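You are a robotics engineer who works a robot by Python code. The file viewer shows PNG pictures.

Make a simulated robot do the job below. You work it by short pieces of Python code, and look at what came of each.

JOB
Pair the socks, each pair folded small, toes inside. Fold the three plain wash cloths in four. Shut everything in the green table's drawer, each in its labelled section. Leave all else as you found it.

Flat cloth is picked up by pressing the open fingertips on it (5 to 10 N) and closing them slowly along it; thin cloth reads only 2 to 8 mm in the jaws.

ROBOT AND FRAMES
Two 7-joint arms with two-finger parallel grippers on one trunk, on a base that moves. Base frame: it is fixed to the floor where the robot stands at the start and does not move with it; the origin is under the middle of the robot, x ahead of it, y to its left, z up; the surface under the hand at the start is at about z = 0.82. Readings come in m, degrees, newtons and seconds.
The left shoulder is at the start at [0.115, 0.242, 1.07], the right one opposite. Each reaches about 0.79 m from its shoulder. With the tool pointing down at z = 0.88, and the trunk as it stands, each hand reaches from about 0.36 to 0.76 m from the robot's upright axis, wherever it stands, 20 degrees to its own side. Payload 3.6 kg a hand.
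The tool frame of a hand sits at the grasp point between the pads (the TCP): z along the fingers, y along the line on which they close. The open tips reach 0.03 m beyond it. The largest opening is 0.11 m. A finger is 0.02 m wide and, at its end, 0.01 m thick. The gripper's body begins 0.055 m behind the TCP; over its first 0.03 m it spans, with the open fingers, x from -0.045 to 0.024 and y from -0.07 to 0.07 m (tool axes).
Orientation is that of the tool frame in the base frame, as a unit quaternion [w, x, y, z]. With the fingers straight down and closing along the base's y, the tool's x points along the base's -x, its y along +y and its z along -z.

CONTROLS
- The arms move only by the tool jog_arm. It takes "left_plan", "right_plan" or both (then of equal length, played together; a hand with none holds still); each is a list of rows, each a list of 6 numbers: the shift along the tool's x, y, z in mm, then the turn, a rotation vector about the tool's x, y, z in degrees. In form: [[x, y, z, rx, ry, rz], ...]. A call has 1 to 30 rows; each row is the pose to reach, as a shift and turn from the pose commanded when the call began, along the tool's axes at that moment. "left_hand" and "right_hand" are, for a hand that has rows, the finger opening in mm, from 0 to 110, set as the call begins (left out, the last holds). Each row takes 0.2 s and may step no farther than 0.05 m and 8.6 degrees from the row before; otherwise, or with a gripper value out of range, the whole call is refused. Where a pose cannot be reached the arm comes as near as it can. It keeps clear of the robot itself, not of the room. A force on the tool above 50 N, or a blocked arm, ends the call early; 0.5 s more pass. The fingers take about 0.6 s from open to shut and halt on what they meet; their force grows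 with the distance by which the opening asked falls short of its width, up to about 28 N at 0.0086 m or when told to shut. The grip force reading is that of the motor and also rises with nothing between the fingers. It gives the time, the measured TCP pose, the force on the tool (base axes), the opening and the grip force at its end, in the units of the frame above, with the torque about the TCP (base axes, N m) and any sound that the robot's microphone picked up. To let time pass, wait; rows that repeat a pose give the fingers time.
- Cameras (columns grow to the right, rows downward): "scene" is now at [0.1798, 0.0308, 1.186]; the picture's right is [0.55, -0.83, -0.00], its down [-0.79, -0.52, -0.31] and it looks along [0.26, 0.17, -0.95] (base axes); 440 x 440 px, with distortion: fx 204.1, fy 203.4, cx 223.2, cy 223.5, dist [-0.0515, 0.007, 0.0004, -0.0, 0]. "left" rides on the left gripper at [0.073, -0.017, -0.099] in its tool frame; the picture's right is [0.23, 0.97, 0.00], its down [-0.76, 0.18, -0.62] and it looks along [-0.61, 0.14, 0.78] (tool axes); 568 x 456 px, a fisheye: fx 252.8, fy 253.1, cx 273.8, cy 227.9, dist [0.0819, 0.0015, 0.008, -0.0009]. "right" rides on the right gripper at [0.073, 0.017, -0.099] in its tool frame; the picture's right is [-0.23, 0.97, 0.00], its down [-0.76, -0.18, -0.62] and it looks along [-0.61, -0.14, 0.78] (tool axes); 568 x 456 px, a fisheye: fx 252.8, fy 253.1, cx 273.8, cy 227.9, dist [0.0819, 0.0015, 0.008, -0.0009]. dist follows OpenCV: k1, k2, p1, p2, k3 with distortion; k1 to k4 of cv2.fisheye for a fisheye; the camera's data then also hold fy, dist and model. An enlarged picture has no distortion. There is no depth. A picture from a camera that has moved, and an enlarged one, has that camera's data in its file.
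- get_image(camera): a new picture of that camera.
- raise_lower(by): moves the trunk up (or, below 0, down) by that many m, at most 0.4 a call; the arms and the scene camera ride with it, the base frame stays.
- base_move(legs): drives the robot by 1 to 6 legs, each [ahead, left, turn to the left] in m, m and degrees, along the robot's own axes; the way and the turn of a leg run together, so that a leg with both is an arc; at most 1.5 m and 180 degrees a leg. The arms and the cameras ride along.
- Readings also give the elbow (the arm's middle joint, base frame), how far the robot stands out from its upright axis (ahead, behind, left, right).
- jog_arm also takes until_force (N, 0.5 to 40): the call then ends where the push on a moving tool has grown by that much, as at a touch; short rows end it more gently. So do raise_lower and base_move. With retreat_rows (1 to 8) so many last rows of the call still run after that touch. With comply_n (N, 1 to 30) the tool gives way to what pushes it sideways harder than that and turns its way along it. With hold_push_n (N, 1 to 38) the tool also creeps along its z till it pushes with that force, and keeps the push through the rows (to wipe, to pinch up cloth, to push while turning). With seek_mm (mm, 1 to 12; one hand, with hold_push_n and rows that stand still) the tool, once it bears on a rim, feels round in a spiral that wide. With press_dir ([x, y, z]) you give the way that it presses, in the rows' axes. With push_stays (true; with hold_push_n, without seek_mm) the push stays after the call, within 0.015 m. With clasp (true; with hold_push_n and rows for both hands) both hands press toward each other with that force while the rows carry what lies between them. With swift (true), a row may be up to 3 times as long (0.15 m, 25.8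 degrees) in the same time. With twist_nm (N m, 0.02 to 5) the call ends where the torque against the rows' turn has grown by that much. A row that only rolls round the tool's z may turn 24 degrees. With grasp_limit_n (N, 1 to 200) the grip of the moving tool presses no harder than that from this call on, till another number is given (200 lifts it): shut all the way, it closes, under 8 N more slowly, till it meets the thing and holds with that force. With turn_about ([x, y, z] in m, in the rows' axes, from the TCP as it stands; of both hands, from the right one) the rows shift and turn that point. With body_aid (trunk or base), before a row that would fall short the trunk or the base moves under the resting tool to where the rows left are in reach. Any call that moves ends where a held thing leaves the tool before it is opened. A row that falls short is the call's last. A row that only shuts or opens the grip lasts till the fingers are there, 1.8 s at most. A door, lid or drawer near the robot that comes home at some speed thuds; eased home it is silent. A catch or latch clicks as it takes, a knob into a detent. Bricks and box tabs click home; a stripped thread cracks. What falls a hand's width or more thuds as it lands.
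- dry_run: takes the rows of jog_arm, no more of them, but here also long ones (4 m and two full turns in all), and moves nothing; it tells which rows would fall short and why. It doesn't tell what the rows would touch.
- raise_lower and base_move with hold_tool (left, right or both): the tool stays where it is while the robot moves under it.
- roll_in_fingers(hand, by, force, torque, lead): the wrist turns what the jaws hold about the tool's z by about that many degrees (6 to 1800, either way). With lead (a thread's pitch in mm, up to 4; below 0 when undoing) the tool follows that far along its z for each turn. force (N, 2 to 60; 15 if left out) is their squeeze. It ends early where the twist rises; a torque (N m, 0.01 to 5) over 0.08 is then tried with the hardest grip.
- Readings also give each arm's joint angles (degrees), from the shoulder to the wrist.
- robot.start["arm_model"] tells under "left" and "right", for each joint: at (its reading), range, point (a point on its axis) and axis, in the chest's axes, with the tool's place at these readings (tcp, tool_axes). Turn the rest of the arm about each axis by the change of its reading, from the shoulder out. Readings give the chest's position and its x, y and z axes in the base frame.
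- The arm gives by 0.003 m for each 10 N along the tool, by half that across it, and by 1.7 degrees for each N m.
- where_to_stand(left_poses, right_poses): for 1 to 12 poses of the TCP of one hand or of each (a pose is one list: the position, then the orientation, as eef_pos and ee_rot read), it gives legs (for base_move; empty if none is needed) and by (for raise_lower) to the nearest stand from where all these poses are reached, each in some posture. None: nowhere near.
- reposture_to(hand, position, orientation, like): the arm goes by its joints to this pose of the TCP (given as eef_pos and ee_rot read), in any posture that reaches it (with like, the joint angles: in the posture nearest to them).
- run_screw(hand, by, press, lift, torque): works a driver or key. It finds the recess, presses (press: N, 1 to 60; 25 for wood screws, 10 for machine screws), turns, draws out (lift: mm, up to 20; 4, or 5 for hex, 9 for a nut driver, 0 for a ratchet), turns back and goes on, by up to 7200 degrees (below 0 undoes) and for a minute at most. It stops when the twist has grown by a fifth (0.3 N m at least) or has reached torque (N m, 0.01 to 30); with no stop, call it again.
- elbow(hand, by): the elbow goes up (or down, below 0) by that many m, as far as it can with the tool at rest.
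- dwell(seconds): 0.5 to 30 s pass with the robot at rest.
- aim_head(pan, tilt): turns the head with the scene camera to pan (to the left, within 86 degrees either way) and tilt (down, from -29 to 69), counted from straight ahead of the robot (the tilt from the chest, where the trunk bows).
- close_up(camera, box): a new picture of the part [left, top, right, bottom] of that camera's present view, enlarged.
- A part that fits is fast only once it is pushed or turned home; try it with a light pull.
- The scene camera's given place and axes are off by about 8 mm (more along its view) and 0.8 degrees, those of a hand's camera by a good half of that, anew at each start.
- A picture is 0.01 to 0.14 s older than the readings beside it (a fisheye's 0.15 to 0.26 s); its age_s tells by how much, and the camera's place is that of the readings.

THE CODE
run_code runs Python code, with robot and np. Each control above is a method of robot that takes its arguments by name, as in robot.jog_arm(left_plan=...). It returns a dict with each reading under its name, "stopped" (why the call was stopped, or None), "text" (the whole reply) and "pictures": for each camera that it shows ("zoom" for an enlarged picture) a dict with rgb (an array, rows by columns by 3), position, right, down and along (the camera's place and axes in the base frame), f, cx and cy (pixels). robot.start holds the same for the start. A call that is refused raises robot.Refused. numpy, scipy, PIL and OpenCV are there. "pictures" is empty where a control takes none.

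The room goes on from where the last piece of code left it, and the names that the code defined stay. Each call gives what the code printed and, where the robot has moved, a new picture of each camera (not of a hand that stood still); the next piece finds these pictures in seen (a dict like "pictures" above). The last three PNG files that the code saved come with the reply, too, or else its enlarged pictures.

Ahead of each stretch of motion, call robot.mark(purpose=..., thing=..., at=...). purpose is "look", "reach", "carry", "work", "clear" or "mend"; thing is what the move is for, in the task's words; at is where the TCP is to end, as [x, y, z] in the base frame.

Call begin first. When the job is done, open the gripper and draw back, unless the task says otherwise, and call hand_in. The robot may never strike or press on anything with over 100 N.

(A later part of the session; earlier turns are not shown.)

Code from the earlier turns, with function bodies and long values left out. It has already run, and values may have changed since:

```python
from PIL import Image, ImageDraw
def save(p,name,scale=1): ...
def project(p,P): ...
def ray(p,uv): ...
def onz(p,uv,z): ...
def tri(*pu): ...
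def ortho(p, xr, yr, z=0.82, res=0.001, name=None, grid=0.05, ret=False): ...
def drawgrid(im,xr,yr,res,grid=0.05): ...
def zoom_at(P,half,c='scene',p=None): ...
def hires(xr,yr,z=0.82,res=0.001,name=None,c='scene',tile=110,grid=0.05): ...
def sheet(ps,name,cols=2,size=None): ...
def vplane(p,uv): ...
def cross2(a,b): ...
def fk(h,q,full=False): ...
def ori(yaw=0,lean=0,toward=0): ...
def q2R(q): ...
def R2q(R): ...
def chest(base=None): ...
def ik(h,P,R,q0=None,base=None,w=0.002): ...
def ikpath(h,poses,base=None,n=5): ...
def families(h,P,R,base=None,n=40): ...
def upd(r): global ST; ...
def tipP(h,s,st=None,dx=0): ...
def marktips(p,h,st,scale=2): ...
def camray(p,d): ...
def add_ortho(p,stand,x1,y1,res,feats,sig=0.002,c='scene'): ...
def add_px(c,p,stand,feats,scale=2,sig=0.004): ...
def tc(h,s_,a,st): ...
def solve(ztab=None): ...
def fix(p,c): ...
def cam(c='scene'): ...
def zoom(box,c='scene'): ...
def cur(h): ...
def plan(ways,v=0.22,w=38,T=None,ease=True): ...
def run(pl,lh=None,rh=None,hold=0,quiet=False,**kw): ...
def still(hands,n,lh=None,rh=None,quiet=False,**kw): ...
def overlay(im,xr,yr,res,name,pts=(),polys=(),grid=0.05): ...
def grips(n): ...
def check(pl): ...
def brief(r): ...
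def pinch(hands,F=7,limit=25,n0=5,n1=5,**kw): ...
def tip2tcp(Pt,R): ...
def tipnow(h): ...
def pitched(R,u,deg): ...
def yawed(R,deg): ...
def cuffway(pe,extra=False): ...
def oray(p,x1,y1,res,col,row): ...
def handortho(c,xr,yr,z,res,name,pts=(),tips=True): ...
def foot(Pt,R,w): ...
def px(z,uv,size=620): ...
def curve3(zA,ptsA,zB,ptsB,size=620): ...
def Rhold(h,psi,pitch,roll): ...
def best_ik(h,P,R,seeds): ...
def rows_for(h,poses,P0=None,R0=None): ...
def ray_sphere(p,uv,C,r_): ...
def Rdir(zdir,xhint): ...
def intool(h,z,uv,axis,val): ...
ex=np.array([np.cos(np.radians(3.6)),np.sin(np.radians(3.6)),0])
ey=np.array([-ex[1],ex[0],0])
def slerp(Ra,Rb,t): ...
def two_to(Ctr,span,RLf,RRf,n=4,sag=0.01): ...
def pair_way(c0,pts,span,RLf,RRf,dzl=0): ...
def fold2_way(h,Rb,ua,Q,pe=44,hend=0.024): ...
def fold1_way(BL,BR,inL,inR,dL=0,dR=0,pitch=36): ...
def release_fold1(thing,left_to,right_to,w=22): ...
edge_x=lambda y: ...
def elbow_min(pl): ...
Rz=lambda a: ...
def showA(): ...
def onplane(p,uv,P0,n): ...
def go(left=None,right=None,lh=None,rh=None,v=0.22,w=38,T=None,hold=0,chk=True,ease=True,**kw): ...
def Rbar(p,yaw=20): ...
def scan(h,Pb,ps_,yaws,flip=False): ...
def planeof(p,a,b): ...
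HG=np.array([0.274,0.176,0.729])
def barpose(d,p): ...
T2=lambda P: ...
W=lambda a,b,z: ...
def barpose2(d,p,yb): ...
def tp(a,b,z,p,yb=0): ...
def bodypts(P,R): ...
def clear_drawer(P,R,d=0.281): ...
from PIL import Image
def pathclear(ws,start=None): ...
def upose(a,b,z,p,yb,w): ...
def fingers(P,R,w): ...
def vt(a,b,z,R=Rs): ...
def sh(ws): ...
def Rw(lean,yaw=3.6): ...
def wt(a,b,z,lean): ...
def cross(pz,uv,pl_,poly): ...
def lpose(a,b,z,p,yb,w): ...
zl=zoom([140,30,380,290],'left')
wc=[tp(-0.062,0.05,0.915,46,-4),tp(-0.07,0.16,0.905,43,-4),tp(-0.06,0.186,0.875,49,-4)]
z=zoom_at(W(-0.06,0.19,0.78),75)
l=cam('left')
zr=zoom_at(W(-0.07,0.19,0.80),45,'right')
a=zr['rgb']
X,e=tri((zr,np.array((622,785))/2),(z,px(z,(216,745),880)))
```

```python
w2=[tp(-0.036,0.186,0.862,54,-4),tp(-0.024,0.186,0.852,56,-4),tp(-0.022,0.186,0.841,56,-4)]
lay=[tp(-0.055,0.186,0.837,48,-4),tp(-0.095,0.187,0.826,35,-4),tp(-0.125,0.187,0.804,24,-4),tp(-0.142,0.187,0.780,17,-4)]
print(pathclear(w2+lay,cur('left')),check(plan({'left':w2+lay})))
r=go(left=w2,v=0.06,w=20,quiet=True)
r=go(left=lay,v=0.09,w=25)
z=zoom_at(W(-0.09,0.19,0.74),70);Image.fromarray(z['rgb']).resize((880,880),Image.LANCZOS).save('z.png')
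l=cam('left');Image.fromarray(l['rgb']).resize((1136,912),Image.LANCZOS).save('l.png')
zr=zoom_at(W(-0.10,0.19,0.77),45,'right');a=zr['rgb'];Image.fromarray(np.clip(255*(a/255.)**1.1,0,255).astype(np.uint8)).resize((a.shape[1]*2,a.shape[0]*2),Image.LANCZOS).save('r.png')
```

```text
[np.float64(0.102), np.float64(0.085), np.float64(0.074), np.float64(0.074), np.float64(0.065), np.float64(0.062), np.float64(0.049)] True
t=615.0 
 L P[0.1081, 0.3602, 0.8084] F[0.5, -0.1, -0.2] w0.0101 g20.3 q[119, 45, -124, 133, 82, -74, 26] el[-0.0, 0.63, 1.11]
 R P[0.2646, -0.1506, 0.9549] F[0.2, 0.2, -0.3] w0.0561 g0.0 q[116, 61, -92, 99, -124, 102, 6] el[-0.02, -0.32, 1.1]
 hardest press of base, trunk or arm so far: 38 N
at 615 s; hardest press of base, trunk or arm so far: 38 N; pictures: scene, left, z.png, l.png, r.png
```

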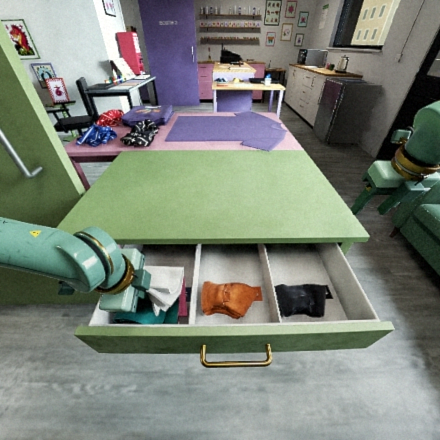

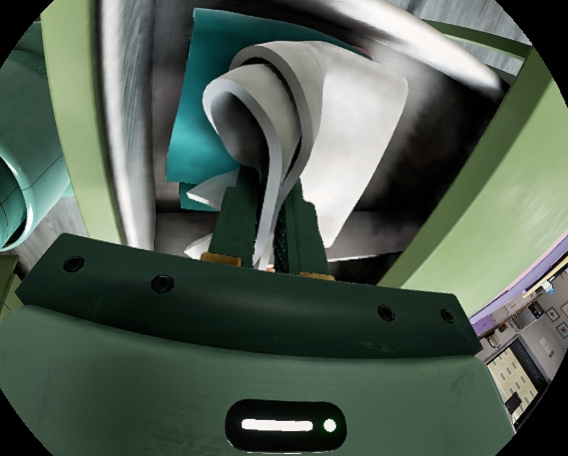

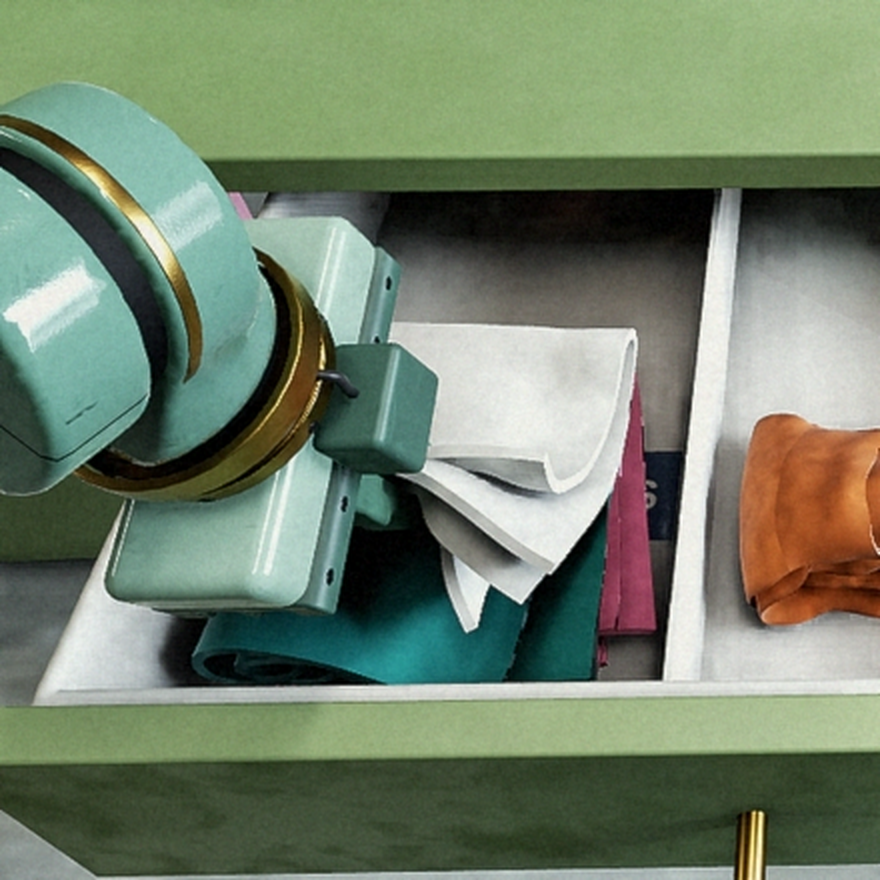

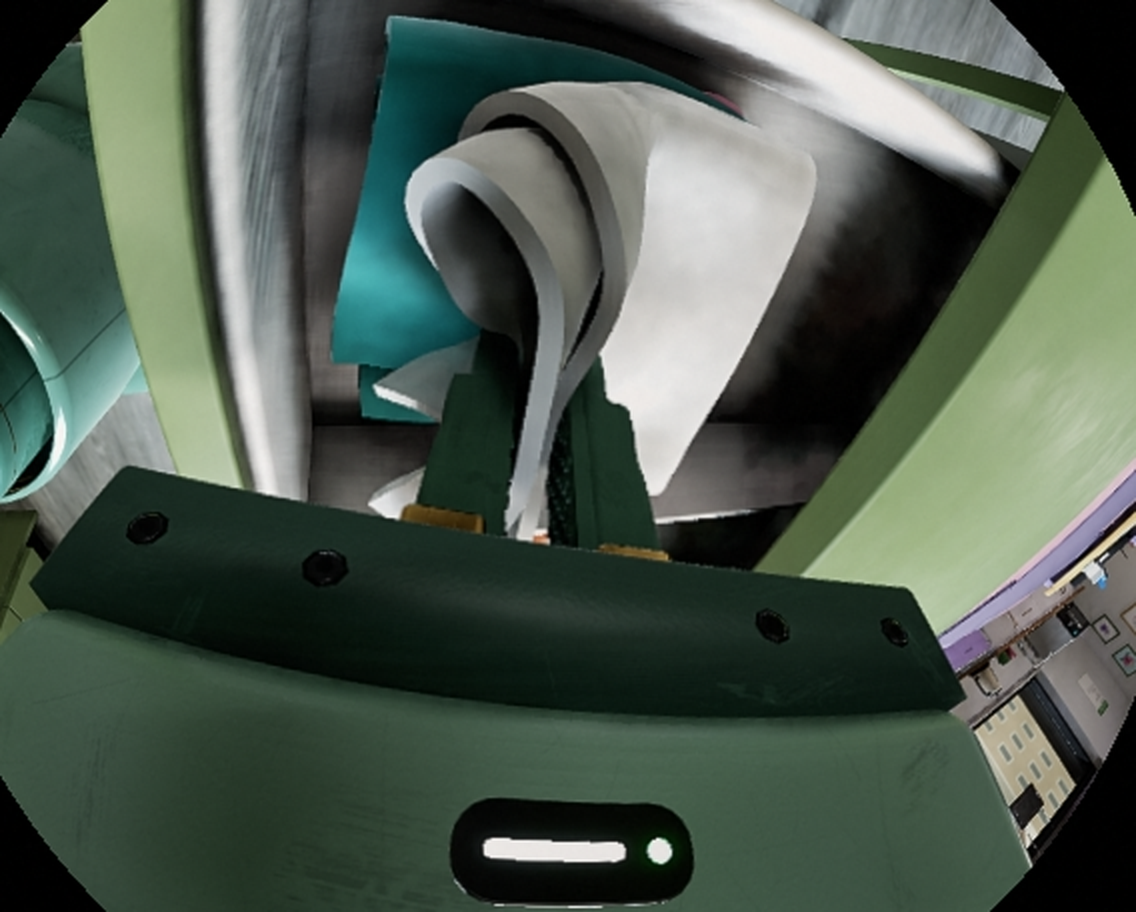

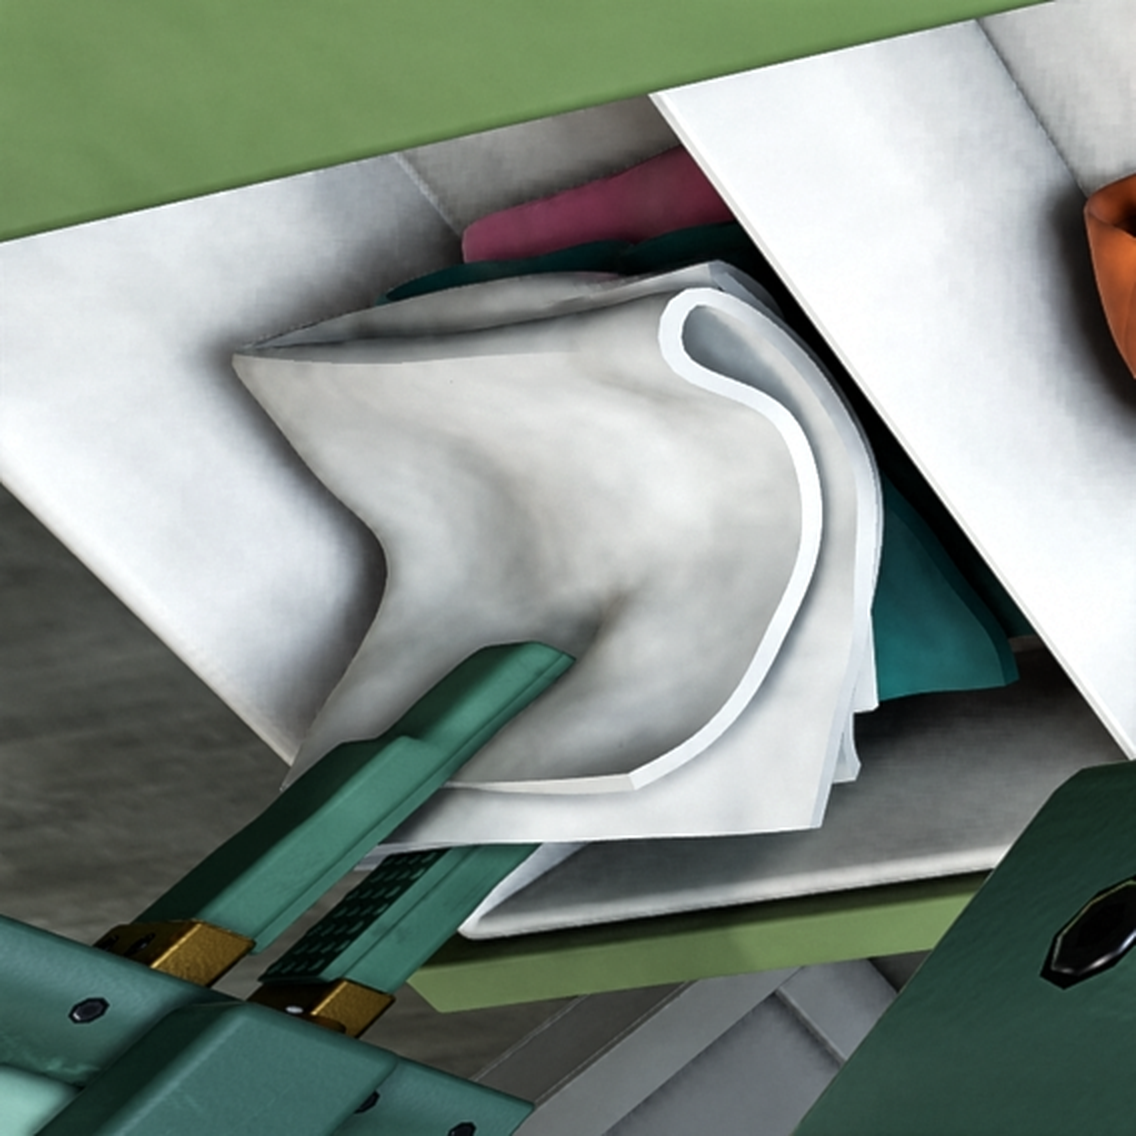

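```python
fin=[tp(-0.143,0.188,0.772,17,-4)]
up=[tp(-0.151,0.188,0.80,15,-4),tp(-0.165,0.175,0.86,10,-4)]
print(pathclear(fin+up,cur('left')),check(plan({'left':fin+up})))
r=go(left=fin,v=0.05,w=20,quiet=True)
robot.mark(purpose='clear',thing='white wash cloth',at=[float(x) for x in up[1][0]])
still(['left'],1,lh=54,quiet=True)
r=go(left=up,v=0.11,w=25)
z=zoom_at(W(-0.11,0.19,0.74),70);Image.fromarray(z['rgb']).resize((880,880),Image.LANCZOS).save('z.png')
l=cam('left');Image.fromarray(l['rgb']).resize((1136,912),Image.LANCZOS).save('l.png')
zr=zoom_at(W(-0.10,0.19,0.76),45,'right');a=zr['rgb'];Image.fromarray(np.clip(255*(a/255.)**1.1,0,255).astype(np.uint8)).resize((a.shape[1]*2,a.shape[0]*2),Image.LANCZOS).save('r.png')
```

```text
[np.float64(0.041), np.float64(0.041), np.float64(0.072)] True
t=618.6 
 L P[0.0899, 0.3464, 0.889] F[-0.3, 0.0, -0.3] w0.0542 g0.0 q[133, 44, -120, 134, 109, -77, 19] el[-0.02, 0.62, 1.17]
 R P[0.2647, -0.1505, 0.9547] F[0.2, 0.3, -0.5] w0.0561 g0.1 q[116, 61, -92, 99, -124, 102, 6] el[-0.02, -0.32, 1.1]
 hardest press of base, trunk or arm so far: 38 N
at 619 s; hardest press of base, trunk or arm so far: 38 N; pictures: scene, left, z.png, l.png, r.png
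```

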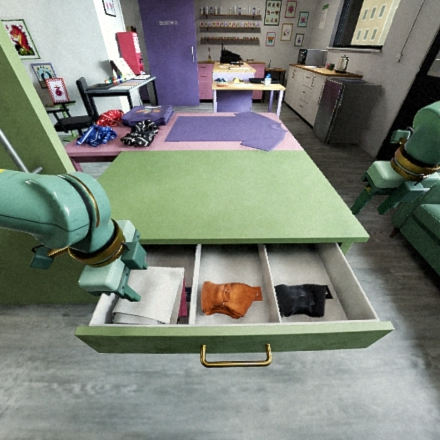

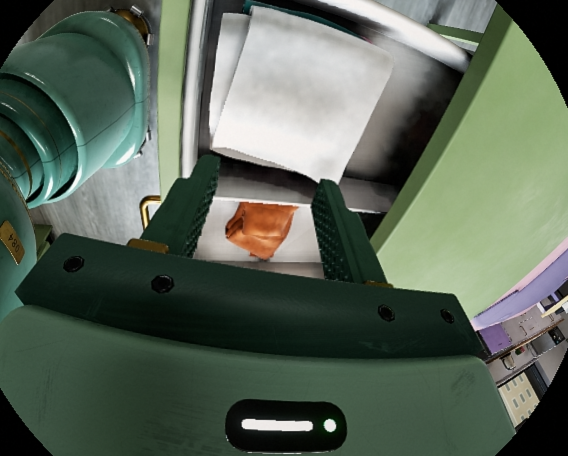

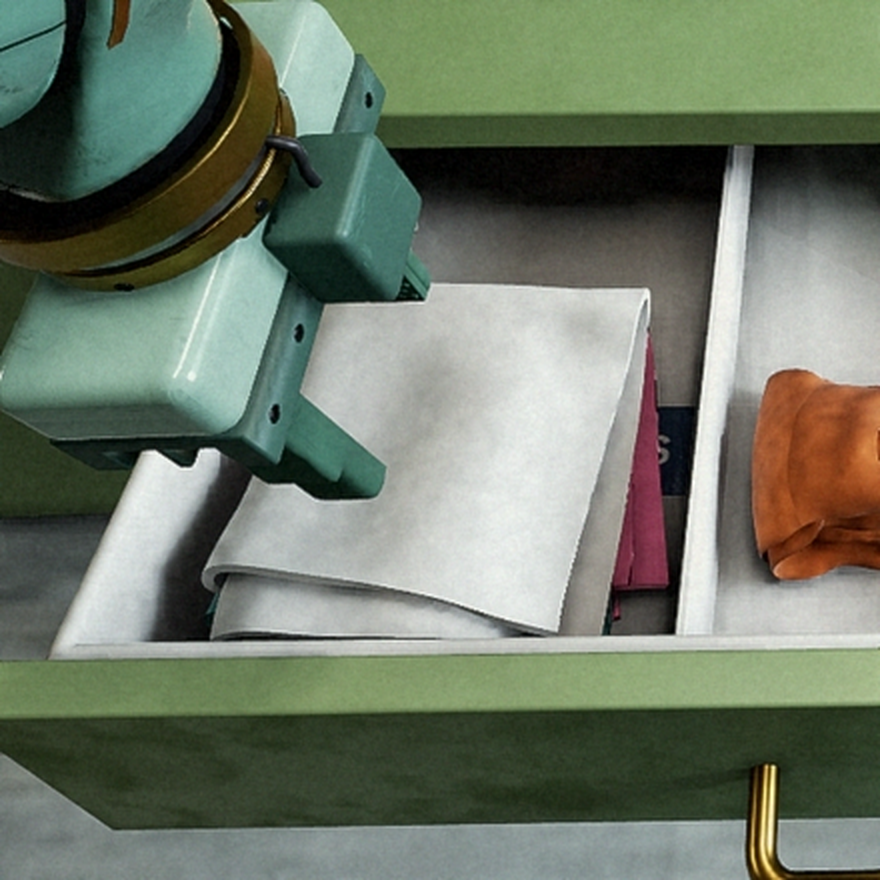

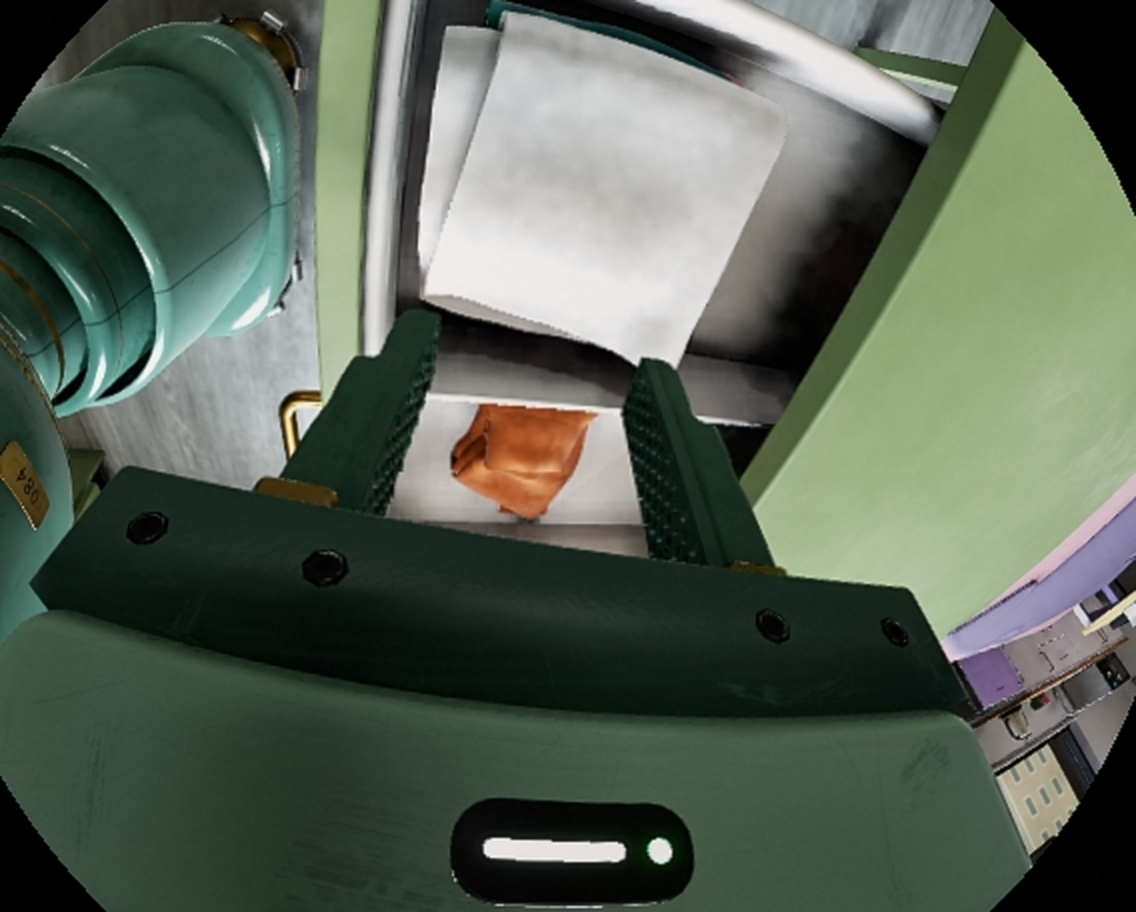

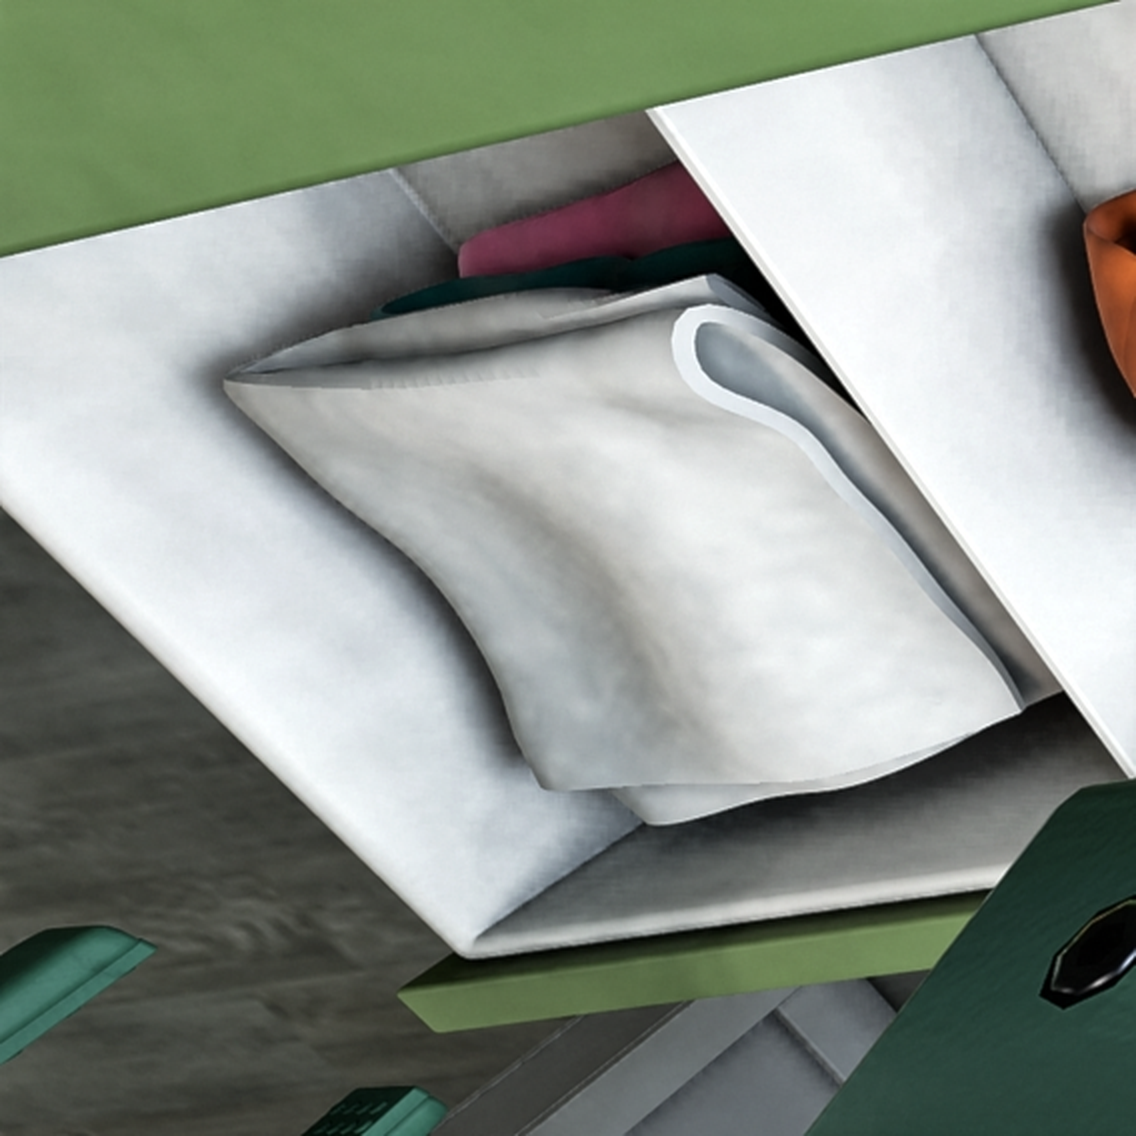

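```python
S=lambda uv:px(z,uv,880)
for n,obs in[('FR top',[(z,S((645,290))),(zr,np.array((680,320))/2)]),
             ('FL',[(l,np.array((786,118))/2),(zr,np.array((226,381))/2)]),
             ('NL',[(l,np.array((505,14))/2),(z,S((204,575))),(zr,np.array((543,786))/2)]),
             ('NL2',[(l,np.array((505,14))/2),(z,S((204,575)))]),
             ('NR top',[(l,np.array((424,293))/2),(z,S((560,630))),(zr,np.array((1020,710))/2)]),
             ('inner NL',[(l,np.array((444,28))/2),(z,S((212,636))),(zr,np.array((650,822))/2)]),
             ('wall corner',[(z,S((55,652))),(zr,np.array((470,952))/2)]),
             ]:
    X,e=tri(*obs);print(n,T2(X),np.round(e,4))
# table underside from the scene camera
print('underside',T2(np.ravel(onplane(z,S((600,146)),W(0,0,0.8),ex))),'top',T2(np.ravel(onplane(z,S((600,113)),W(0,0,0.8),ex))))
```

```text
FR top [-0.052   0.1165  0.759 ] [0.0026 0.0026]
FL [-0.0481  0.2579  0.7552] [0.0063 0.0063]
NL [-0.1792  0.2622  0.7626] [0.0029 0.0026 0.0049]
NL2 [-0.1812  0.2612  0.761 ] [0.001 0.001]
NR top [-0.193   0.1332  0.7396] [0.0044 0.0022 0.0048]
inner NL [-0.2001  0.2531  0.7567] [0.0025 0.0015 0.0028]
wall corner [-0.214   0.2887  0.7856] [0.0024 0.0024]
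underside [0.     0.1384 0.794 ] top [-0.      0.135   0.8162]
at 619 s; hardest press of base, trunk or arm so far: 38 N; pictures: none, as the robot has not moved
```

```python
zs=zoom_at(W(-0.11,-0.11,0.70),72);a=zs['rgb'];Image.fromarray(np.clip(255*(a/255.)**0.65,0,255).astype(np.uint8)).resize((1100,1100),Image.LANCZOS).save('z.png')
H=HG-ex*0.281;print(T2(H))
zh=zoom_at(H,48);I=Image.fromarray(zh['rgb']).resize((880,880),Image.LANCZOS);D=ImageDraw.Draw(I)
for s in(-0.04,0,0.04):
    u,v=project(zh,H+ey*s)[0]*2;D.ellipse([u-4,v-4,u+4,v+4],outline=(255,0,0),width=2)
I.save('h.png')
zl=zoom_at(H+ey*0.03,45,'left');I=Image.fromarray(zl['rgb']).resize((880,880),Image.LANCZOS);D=ImageDraw.Draw(I)
for s in(-0.04,0,0.04):
    u,v=project(zl,H+ey*s)[0]*880/zl['rgb'].shape[1];D.ellipse([u-4,v-4,u+4,v+4],outline=(255,0,0),width=2)
I.save('l.png')
```

```text
[-0.2775 -0.0048  0.729 ]
at 619 s; hardest press of base, trunk or arm so far: 38 N; pictures: z.png, h.png, l.png
```

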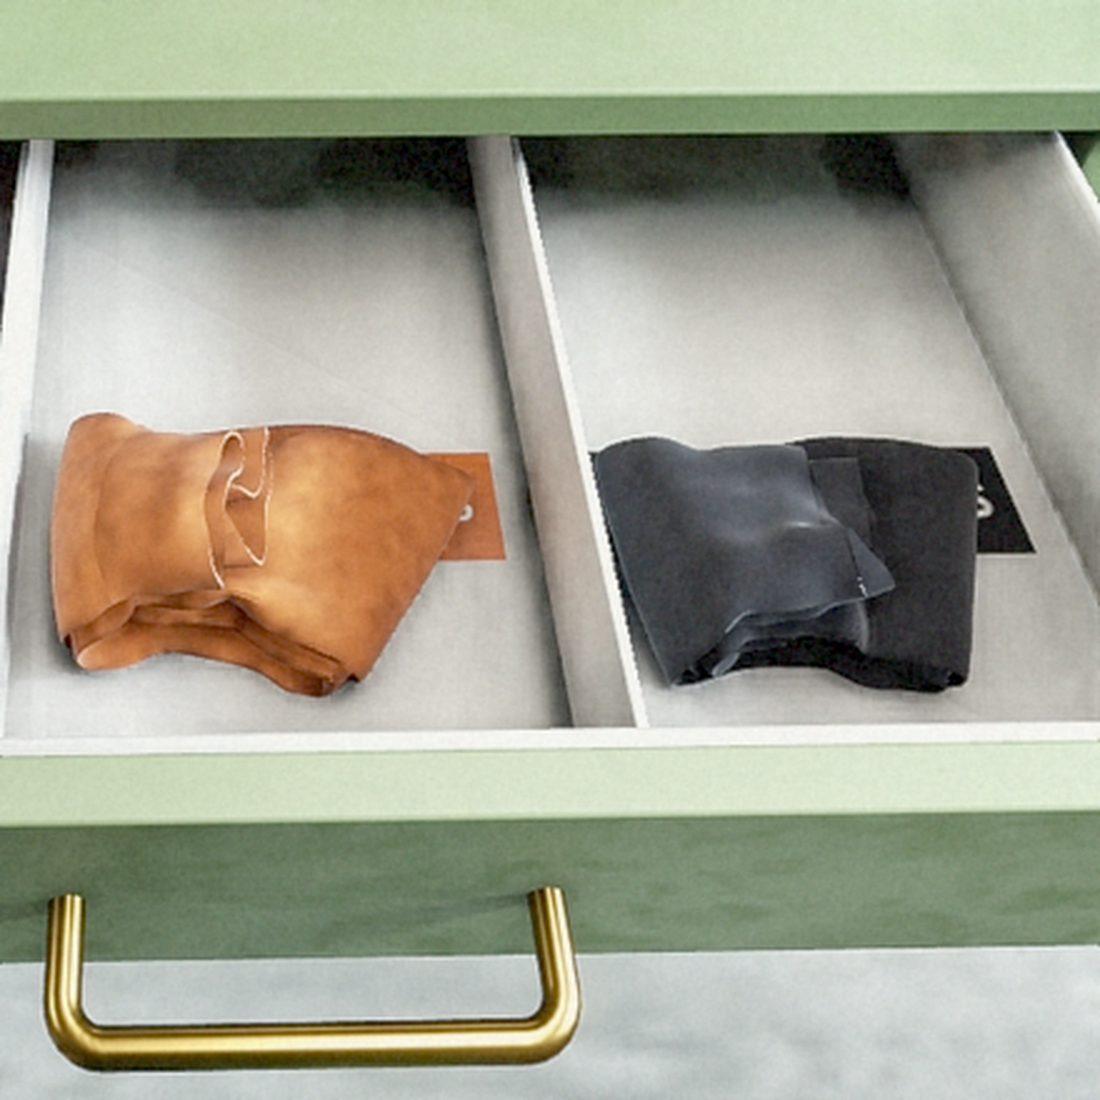

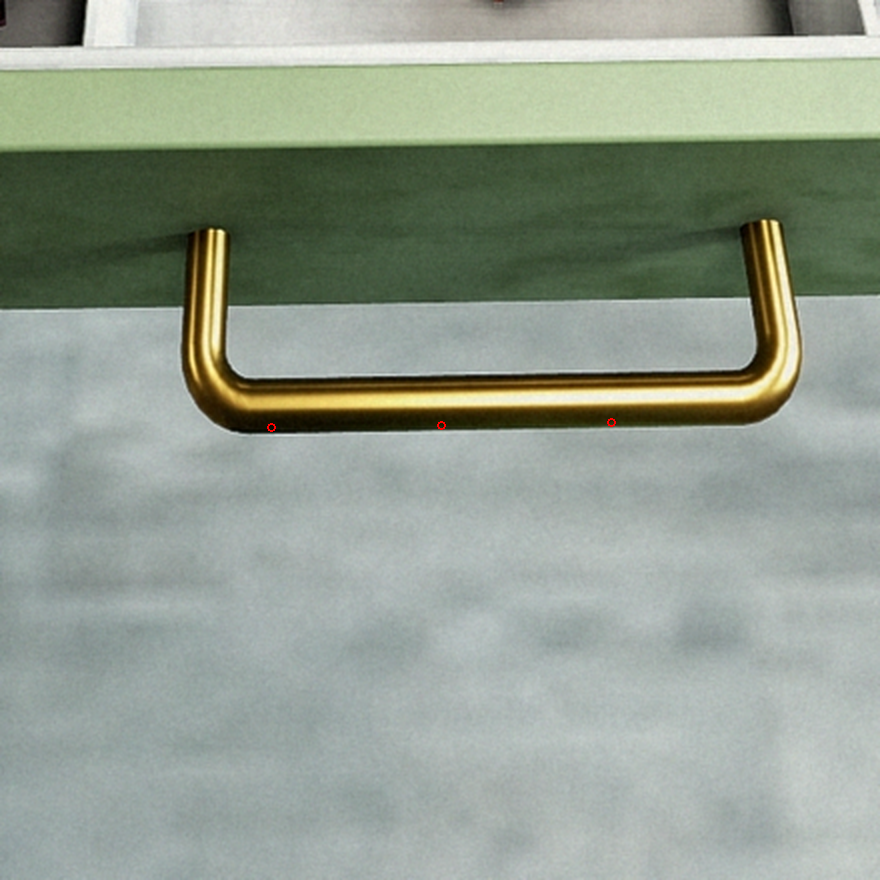

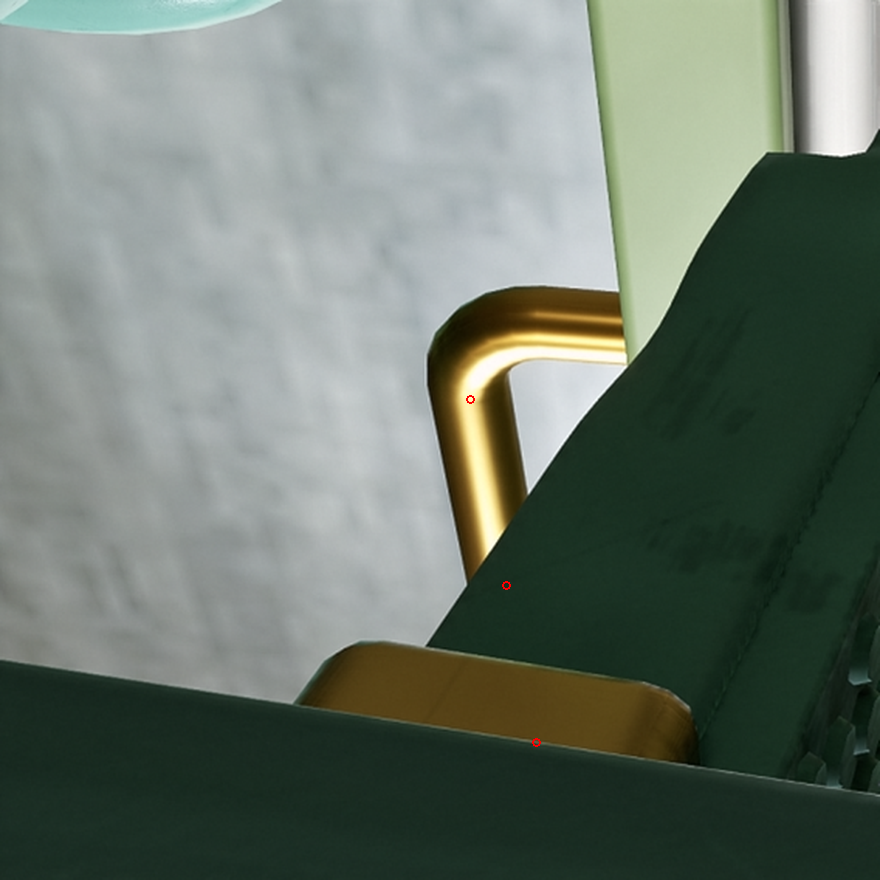

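```python
Pg,Rg=barpose2(0.281,11,-7)
wh=[tp(-0.225,0.09,0.86,6,-5),tp(-0.283,0.0,0.825,6,-7),tp(-0.281,-0.005,0.765,9,-7),(Pg,Rg)]
shut=[barpose2(*x) for x in[(0.25,17,-9),(0.21,27,-12),(0.17,40,-14),(0.12,52,-14),(0.06,68,-14),(0.02,72,-14)]]
print(check(plan({'left':wh})),check(plan({'left':wh+shut+[barpose2(0,74,-14)]})))
for P,R in wh: print(fingers(P,R,0.027),clear_drawer(P,R))
pl=plan({'left':wh+shut+[barpose2(0,74,-14)]});print(np.round(elbow_min(pl)['left'],2))
```

```text
True True
[array([-0.2016,  0.09  ,  0.8625]), array([-0.2116,  0.09  ,  0.8614]), array([-0.2384,  0.09  ,  0.8586]), array([-0.2484,  0.09  ,  0.8575])] (np.float64(0.152), 0.935)
[array([-0.2596,  0.    ,  0.8275]), array([-0.2696, -0.    ,  0.8264]), array([-0.2964, -0.    ,  0.8236]), array([-0.3064, -0.    ,  0.8225])] (np.float64(0.121), 0.899)
[array([-0.2578, -0.005 ,  0.7687]), array([-0.2677, -0.005 ,  0.7671]), array([-0.2943, -0.005 ,  0.7629]), array([-0.3042, -0.005 ,  0.7613])] (np.float64(0.064), 0.835)
[array([-0.2508, -0.0071,  0.715 ]), array([-0.2606, -0.0071,  0.7131]), array([-0.2871, -0.0071,  0.7079]), array([-0.297 , -0.0071,  0.706 ])] (np.float64(0.01), 0.777)
[[-0.01  0.6   1.18]
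 [ 0.03  0.54  1.2 ]
 [ 0.06  0.45  1.2 ]
 [ 0.07  0.4   1.15]
 [ 0.08  0.38  1.08]
 [ 0.08  0.4   1.08]
 [ 0.08  0.4   1.06]
 [ 0.08  0.4   1.05]
 [ 0.08  0.39  1.03]
 [ 0.08  0.38  1.02]
 [ 0.08  0.38  1.02]]
at 619 s; hardest press of base, trunk or arm so far: 38 N; pictures: scene
```

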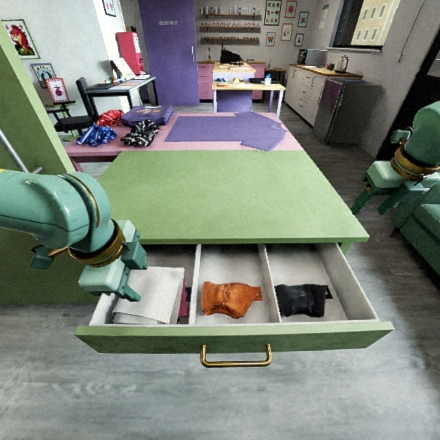

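```python
Pg,Rg=barpose2(0.281,12,-7)
robot.mark(purpose='reach',thing="green table's drawer handle",at=[float(x) for x in Pg])
r=go(left=[tp(-0.225,0.09,0.86,6,-5),tp(-0.283,0.0,0.825,7,-7),tp(-0.283,-0.006,0.752,12,-7)],lh=27,v=0.18,w=30,quiet=True)
r=go(left=[(Pg,Rg)],v=0.05,until_force=6)
if not r.get('stopped'): r=still(['left'],1,lh=0,grasp_limit_n=20)
l=cam('left');Image.fromarray(l['rgb']).resize((1136,912),Image.LANCZOS).save('l.png')
```

```text
left hand would fall short: row 9, 10 (row 9: the arm would meet the robot's body; short by 0.01 m and 1.0 degrees; the last pose is in reach with the trunk moved by 0.05 m; with body_aid the robot looks for a place from which the rows are in reach)
Traceback (most recent call last):
  File "code293", line 3, in <module>
    r=go(left=[tp(-0.225,0.09,0.86,6,-5),tp(-0.283,0.0,0.825,7,-7),tp(-0.283,-0.006,0.752,12,-7)],lh=27,v=0.18,w=30,quiet=True)
  File "code216", line 5, in go
    if chk and not check(pl): raise RuntimeError('out of reach')
                              ^^^^^^^^^^^^^^^^^^^^^^^^^^^^^^^^^^
RuntimeError: out of reach
at 619 s; hardest press of base, trunk or arm so far: 38 N; pictures: scene
```

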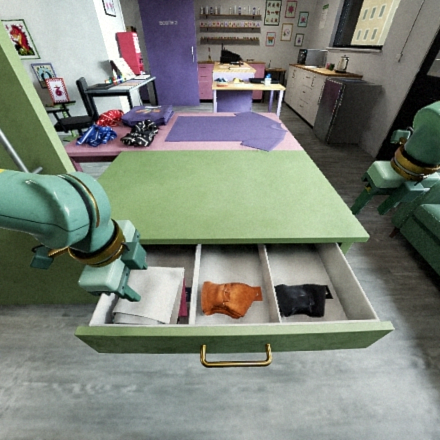

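```python
Pg,Rg=barpose2(0.281,11,-7)
r=go(left=[tp(-0.225,0.09,0.86,5,-5),tp(-0.28,0.0,0.825,4,-7),tp(-0.28,-0.006,0.752,8,-7)],lh=27,v=0.18,w=30)
r=go(left=[(Pg,Rg)],v=0.05,until_force=6)
if not r.get('stopped'): r=still(['left'],1,lh=0,grasp_limit_n=20)
l=cam('left');Image.fromarray(l['rgb']).resize((1136,912),Image.LANCZOS).save('l.png')
```

```text
t=620.9 
 L P[-0.014, 0.1602, 0.7825] F[0.1, 0.3, 0.1] w0.0269 g0.0 q[119, -2, -122, 129, 86, -67, 65] el[0.08, 0.39, 1.13]
 R P[0.2646, -0.1508, 0.9549] F[0.0, 0.1, -0.6] w0.0561 g0.0 q[116, 61, -92, 99, -124, 102, 6] el[-0.02, -0.32, 1.1]
 hardest press of base, trunk or arm so far: 38 N
t=623.1 
 L P[-0.0086, 0.1591, 0.74] F[0.3, 0.0, -0.1] w0.0269 g0.0 q[112, -5, -127, 125, 77, -69, 70] el[0.08, 0.38, 1.1]
 R P[0.2646, -0.1507, 0.9548] F[0.1, 0.1, -0.5] w0.0561 g0.0 q[116, 61, -92, 99, -124, 102, 6] el[-0.02, -0.32, 1.1]
 hardest press of base, trunk or arm so far: 38 N
t=624.4 
 L P[-0.0081, 0.1594, 0.7403] F[1.8, 0.7, 1.8] w0.0109 g17.1 q[112, -4, -127, 125, 76, -69, 71] el[0.08, 0.38, 1.1]
 R P[0.2647, -0.1506, 0.9547] F[0.0, 0.2, -0.7] w0.0561 g0.0 q[116, 61, -92, 99, -124, 102, 6] el[-0.02, -0.32, 1.1]
 hardest press of base, trunk or arm so far: 38 N
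at 624 s; hardest press of base, trunk or arm so far: 38 N; pictures: scene, left, l.png
```

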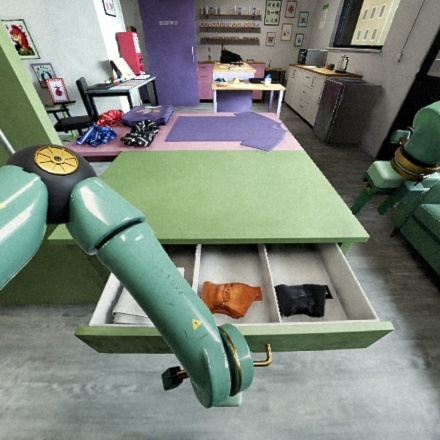

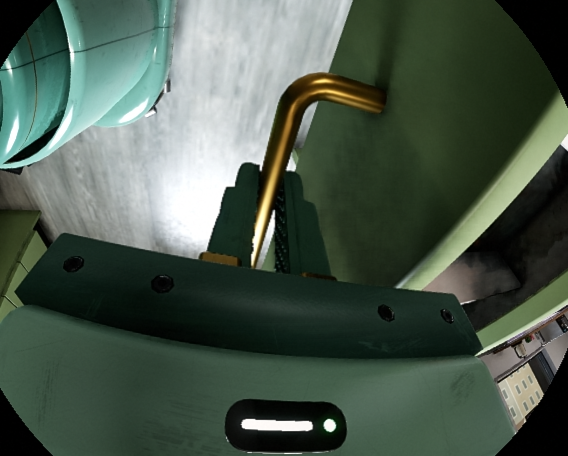

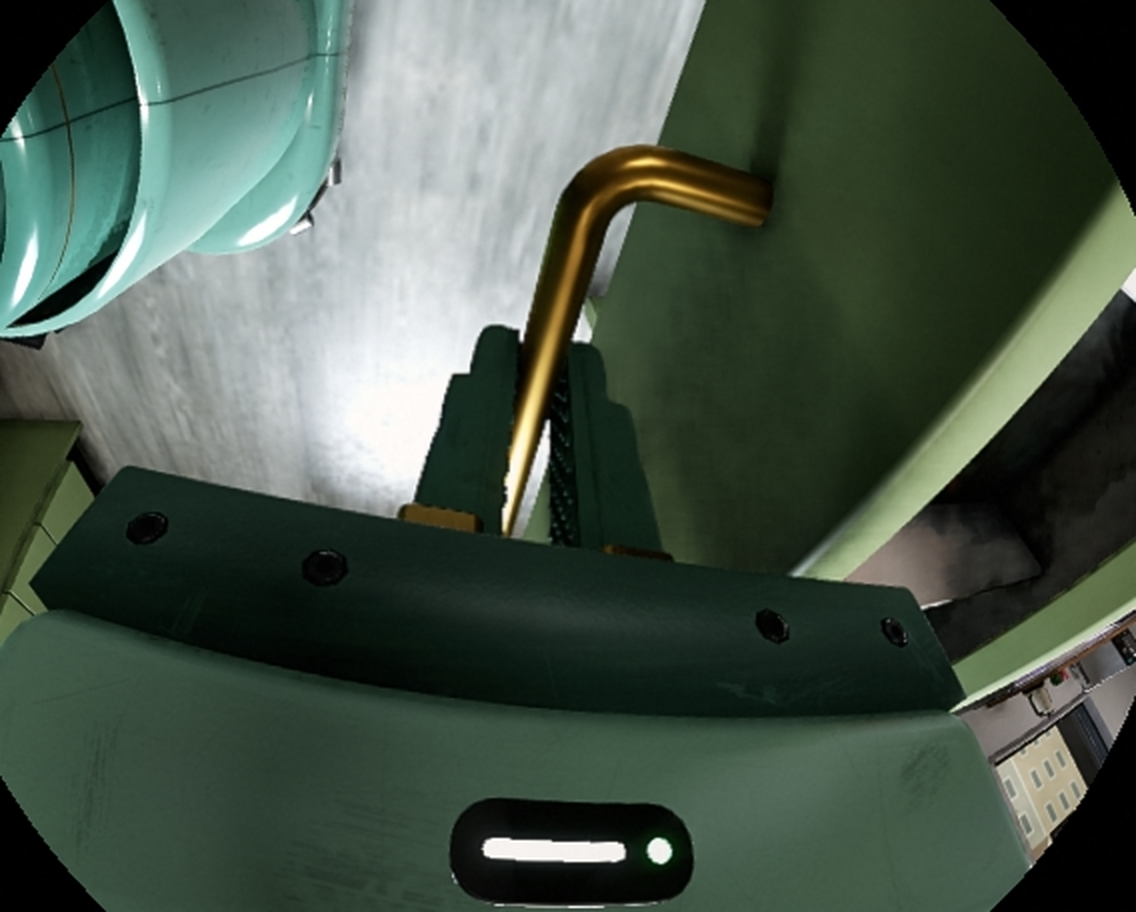

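```python
robot.mark(purpose='work',thing="green table's drawer",at=[float(x) for x in barpose2(0,74,-14)[0]])
r=go(left=shut,v=0.08,w=22)
l=cam('left');Image.fromarray(l['rgb']).resize((1136,912),Image.LANCZOS).save('l.png')
```

```text
t=628.4 
 L P[0.2418, 0.1728, 0.7311] F[-1.9, -6.7, -0.3] w0.0109 g16.4 q[88, 7, -126, 93, 15, -90, 64] el[0.06, 0.44, 0.96]
 R P[0.2645, -0.1513, 0.9548] F[0.4, -0.2, -0.5] w0.0561 g0.0 q[116, 61, -92, 99, -124, 102, 6] el[-0.02, -0.32, 1.11]
 hardest press of base, trunk or arm so far: 38 N
at 628 s; hardest press of base, trunk or arm so far: 38 N; pictures: scene, left, l.png
```

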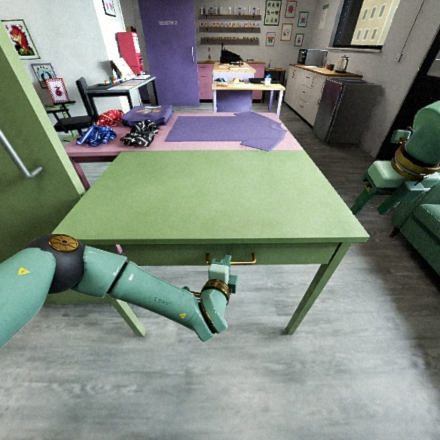

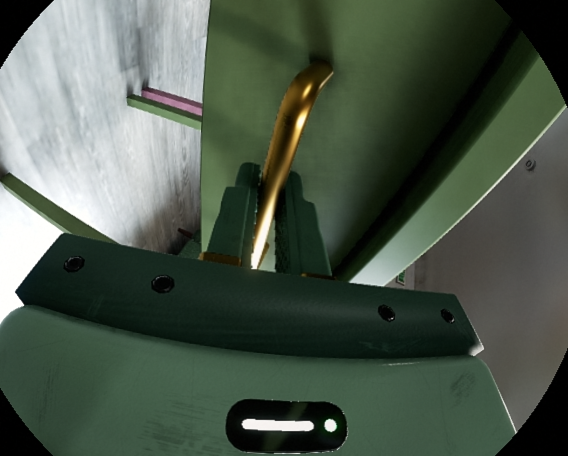

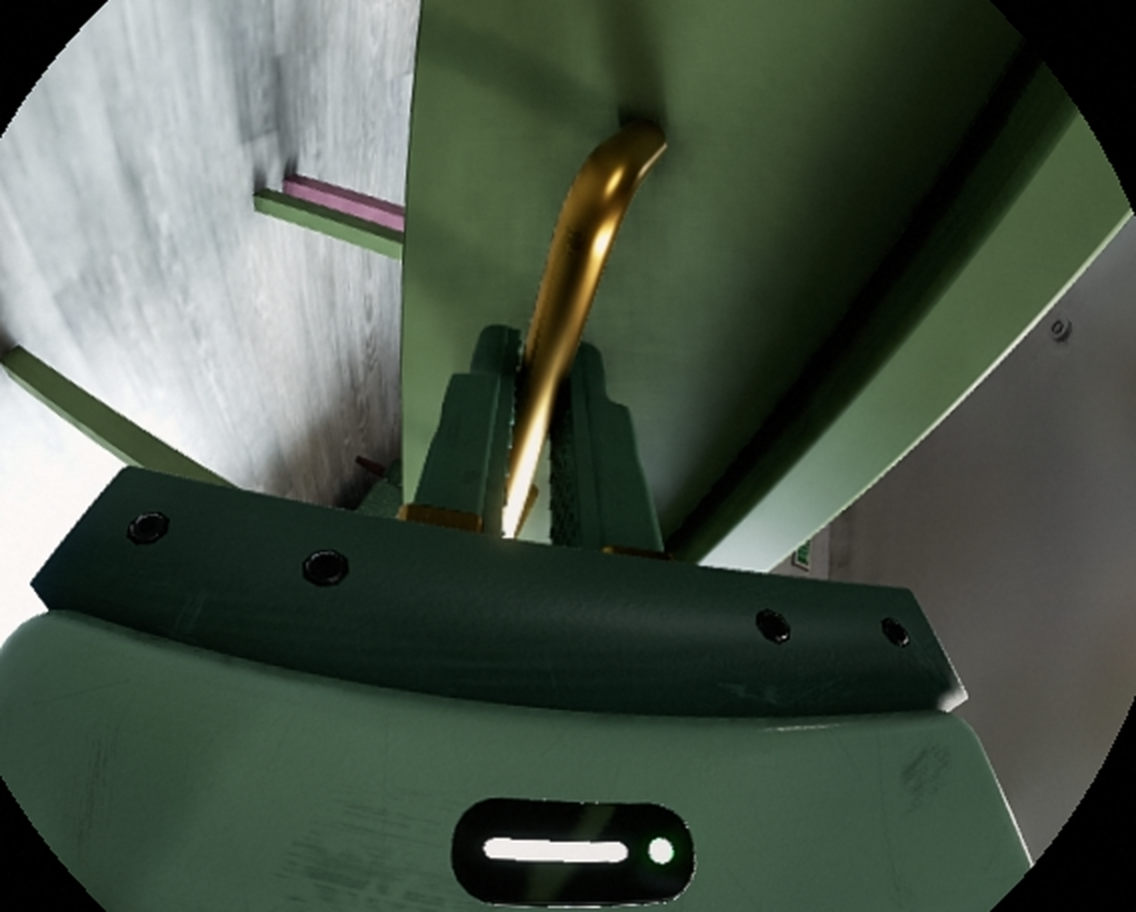

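```python
P1,R1=barpose2(0.0,74,-14);P2,R2=barpose2(-0.009,74,-14)
r=go(left=[(P1-ey*0.0015,R1),(P2-ey*0.0015,R2)],v=0.02,ease=False,until_force=10)
P,R=cur('left');print('d =',np.dot(HG-(P+R[:,2]*0.011),ex))
print([l_ for l_ in r['text'].split('\n') if 'sound' in l_ or 'heard' in l_ or 'click' in l_])
zs=zoom([60,215,380,300][:2]+[380,300]) if False else None
a=zoom([290,215,380,305])['rgb'];b=zoom([190,225,280,315])['rgb']
Image.fromarray(np.clip(255*(np.hstack([b,a])/255.)**0.6,0,255).astype(np.uint8)).resize((1500,750),Image.LANCZOS).save('z.png')
```

```text
t=630.7 
 L P[0.2649, 0.175, 0.7303] F[0.6, -0.1, 2.3] w0.0109 g16.6 q[86, 8, -124, 88, 10, -86, 62] el[0.06, 0.44, 0.96]
 R P[0.2648, -0.1504, 0.9547] F[0.3, 0.1, -0.4] w0.0561 g0.1 q[116, 61, -92, 99, -124, 102, 6] el[-0.02, -0.32, 1.1]
 STOPPED: stopped in row 8 (left hand): the force on the tool changed by as much as was asked; the commanded pose now lies on the row's line, as far along as the tool got
 heard: click | hardest press of base, trunk or arm so far: 38 N | stopped in row 8 (left hand): the force on the tool changed by as much as was asked; the commanded pose now lies on the row's line, as far along as the tool got
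d = -0.001080500657149458
['heard: click']
at 631 s; hardest press of base, trunk or arm so far: 38 N; pictures: scene, left, z.png
```

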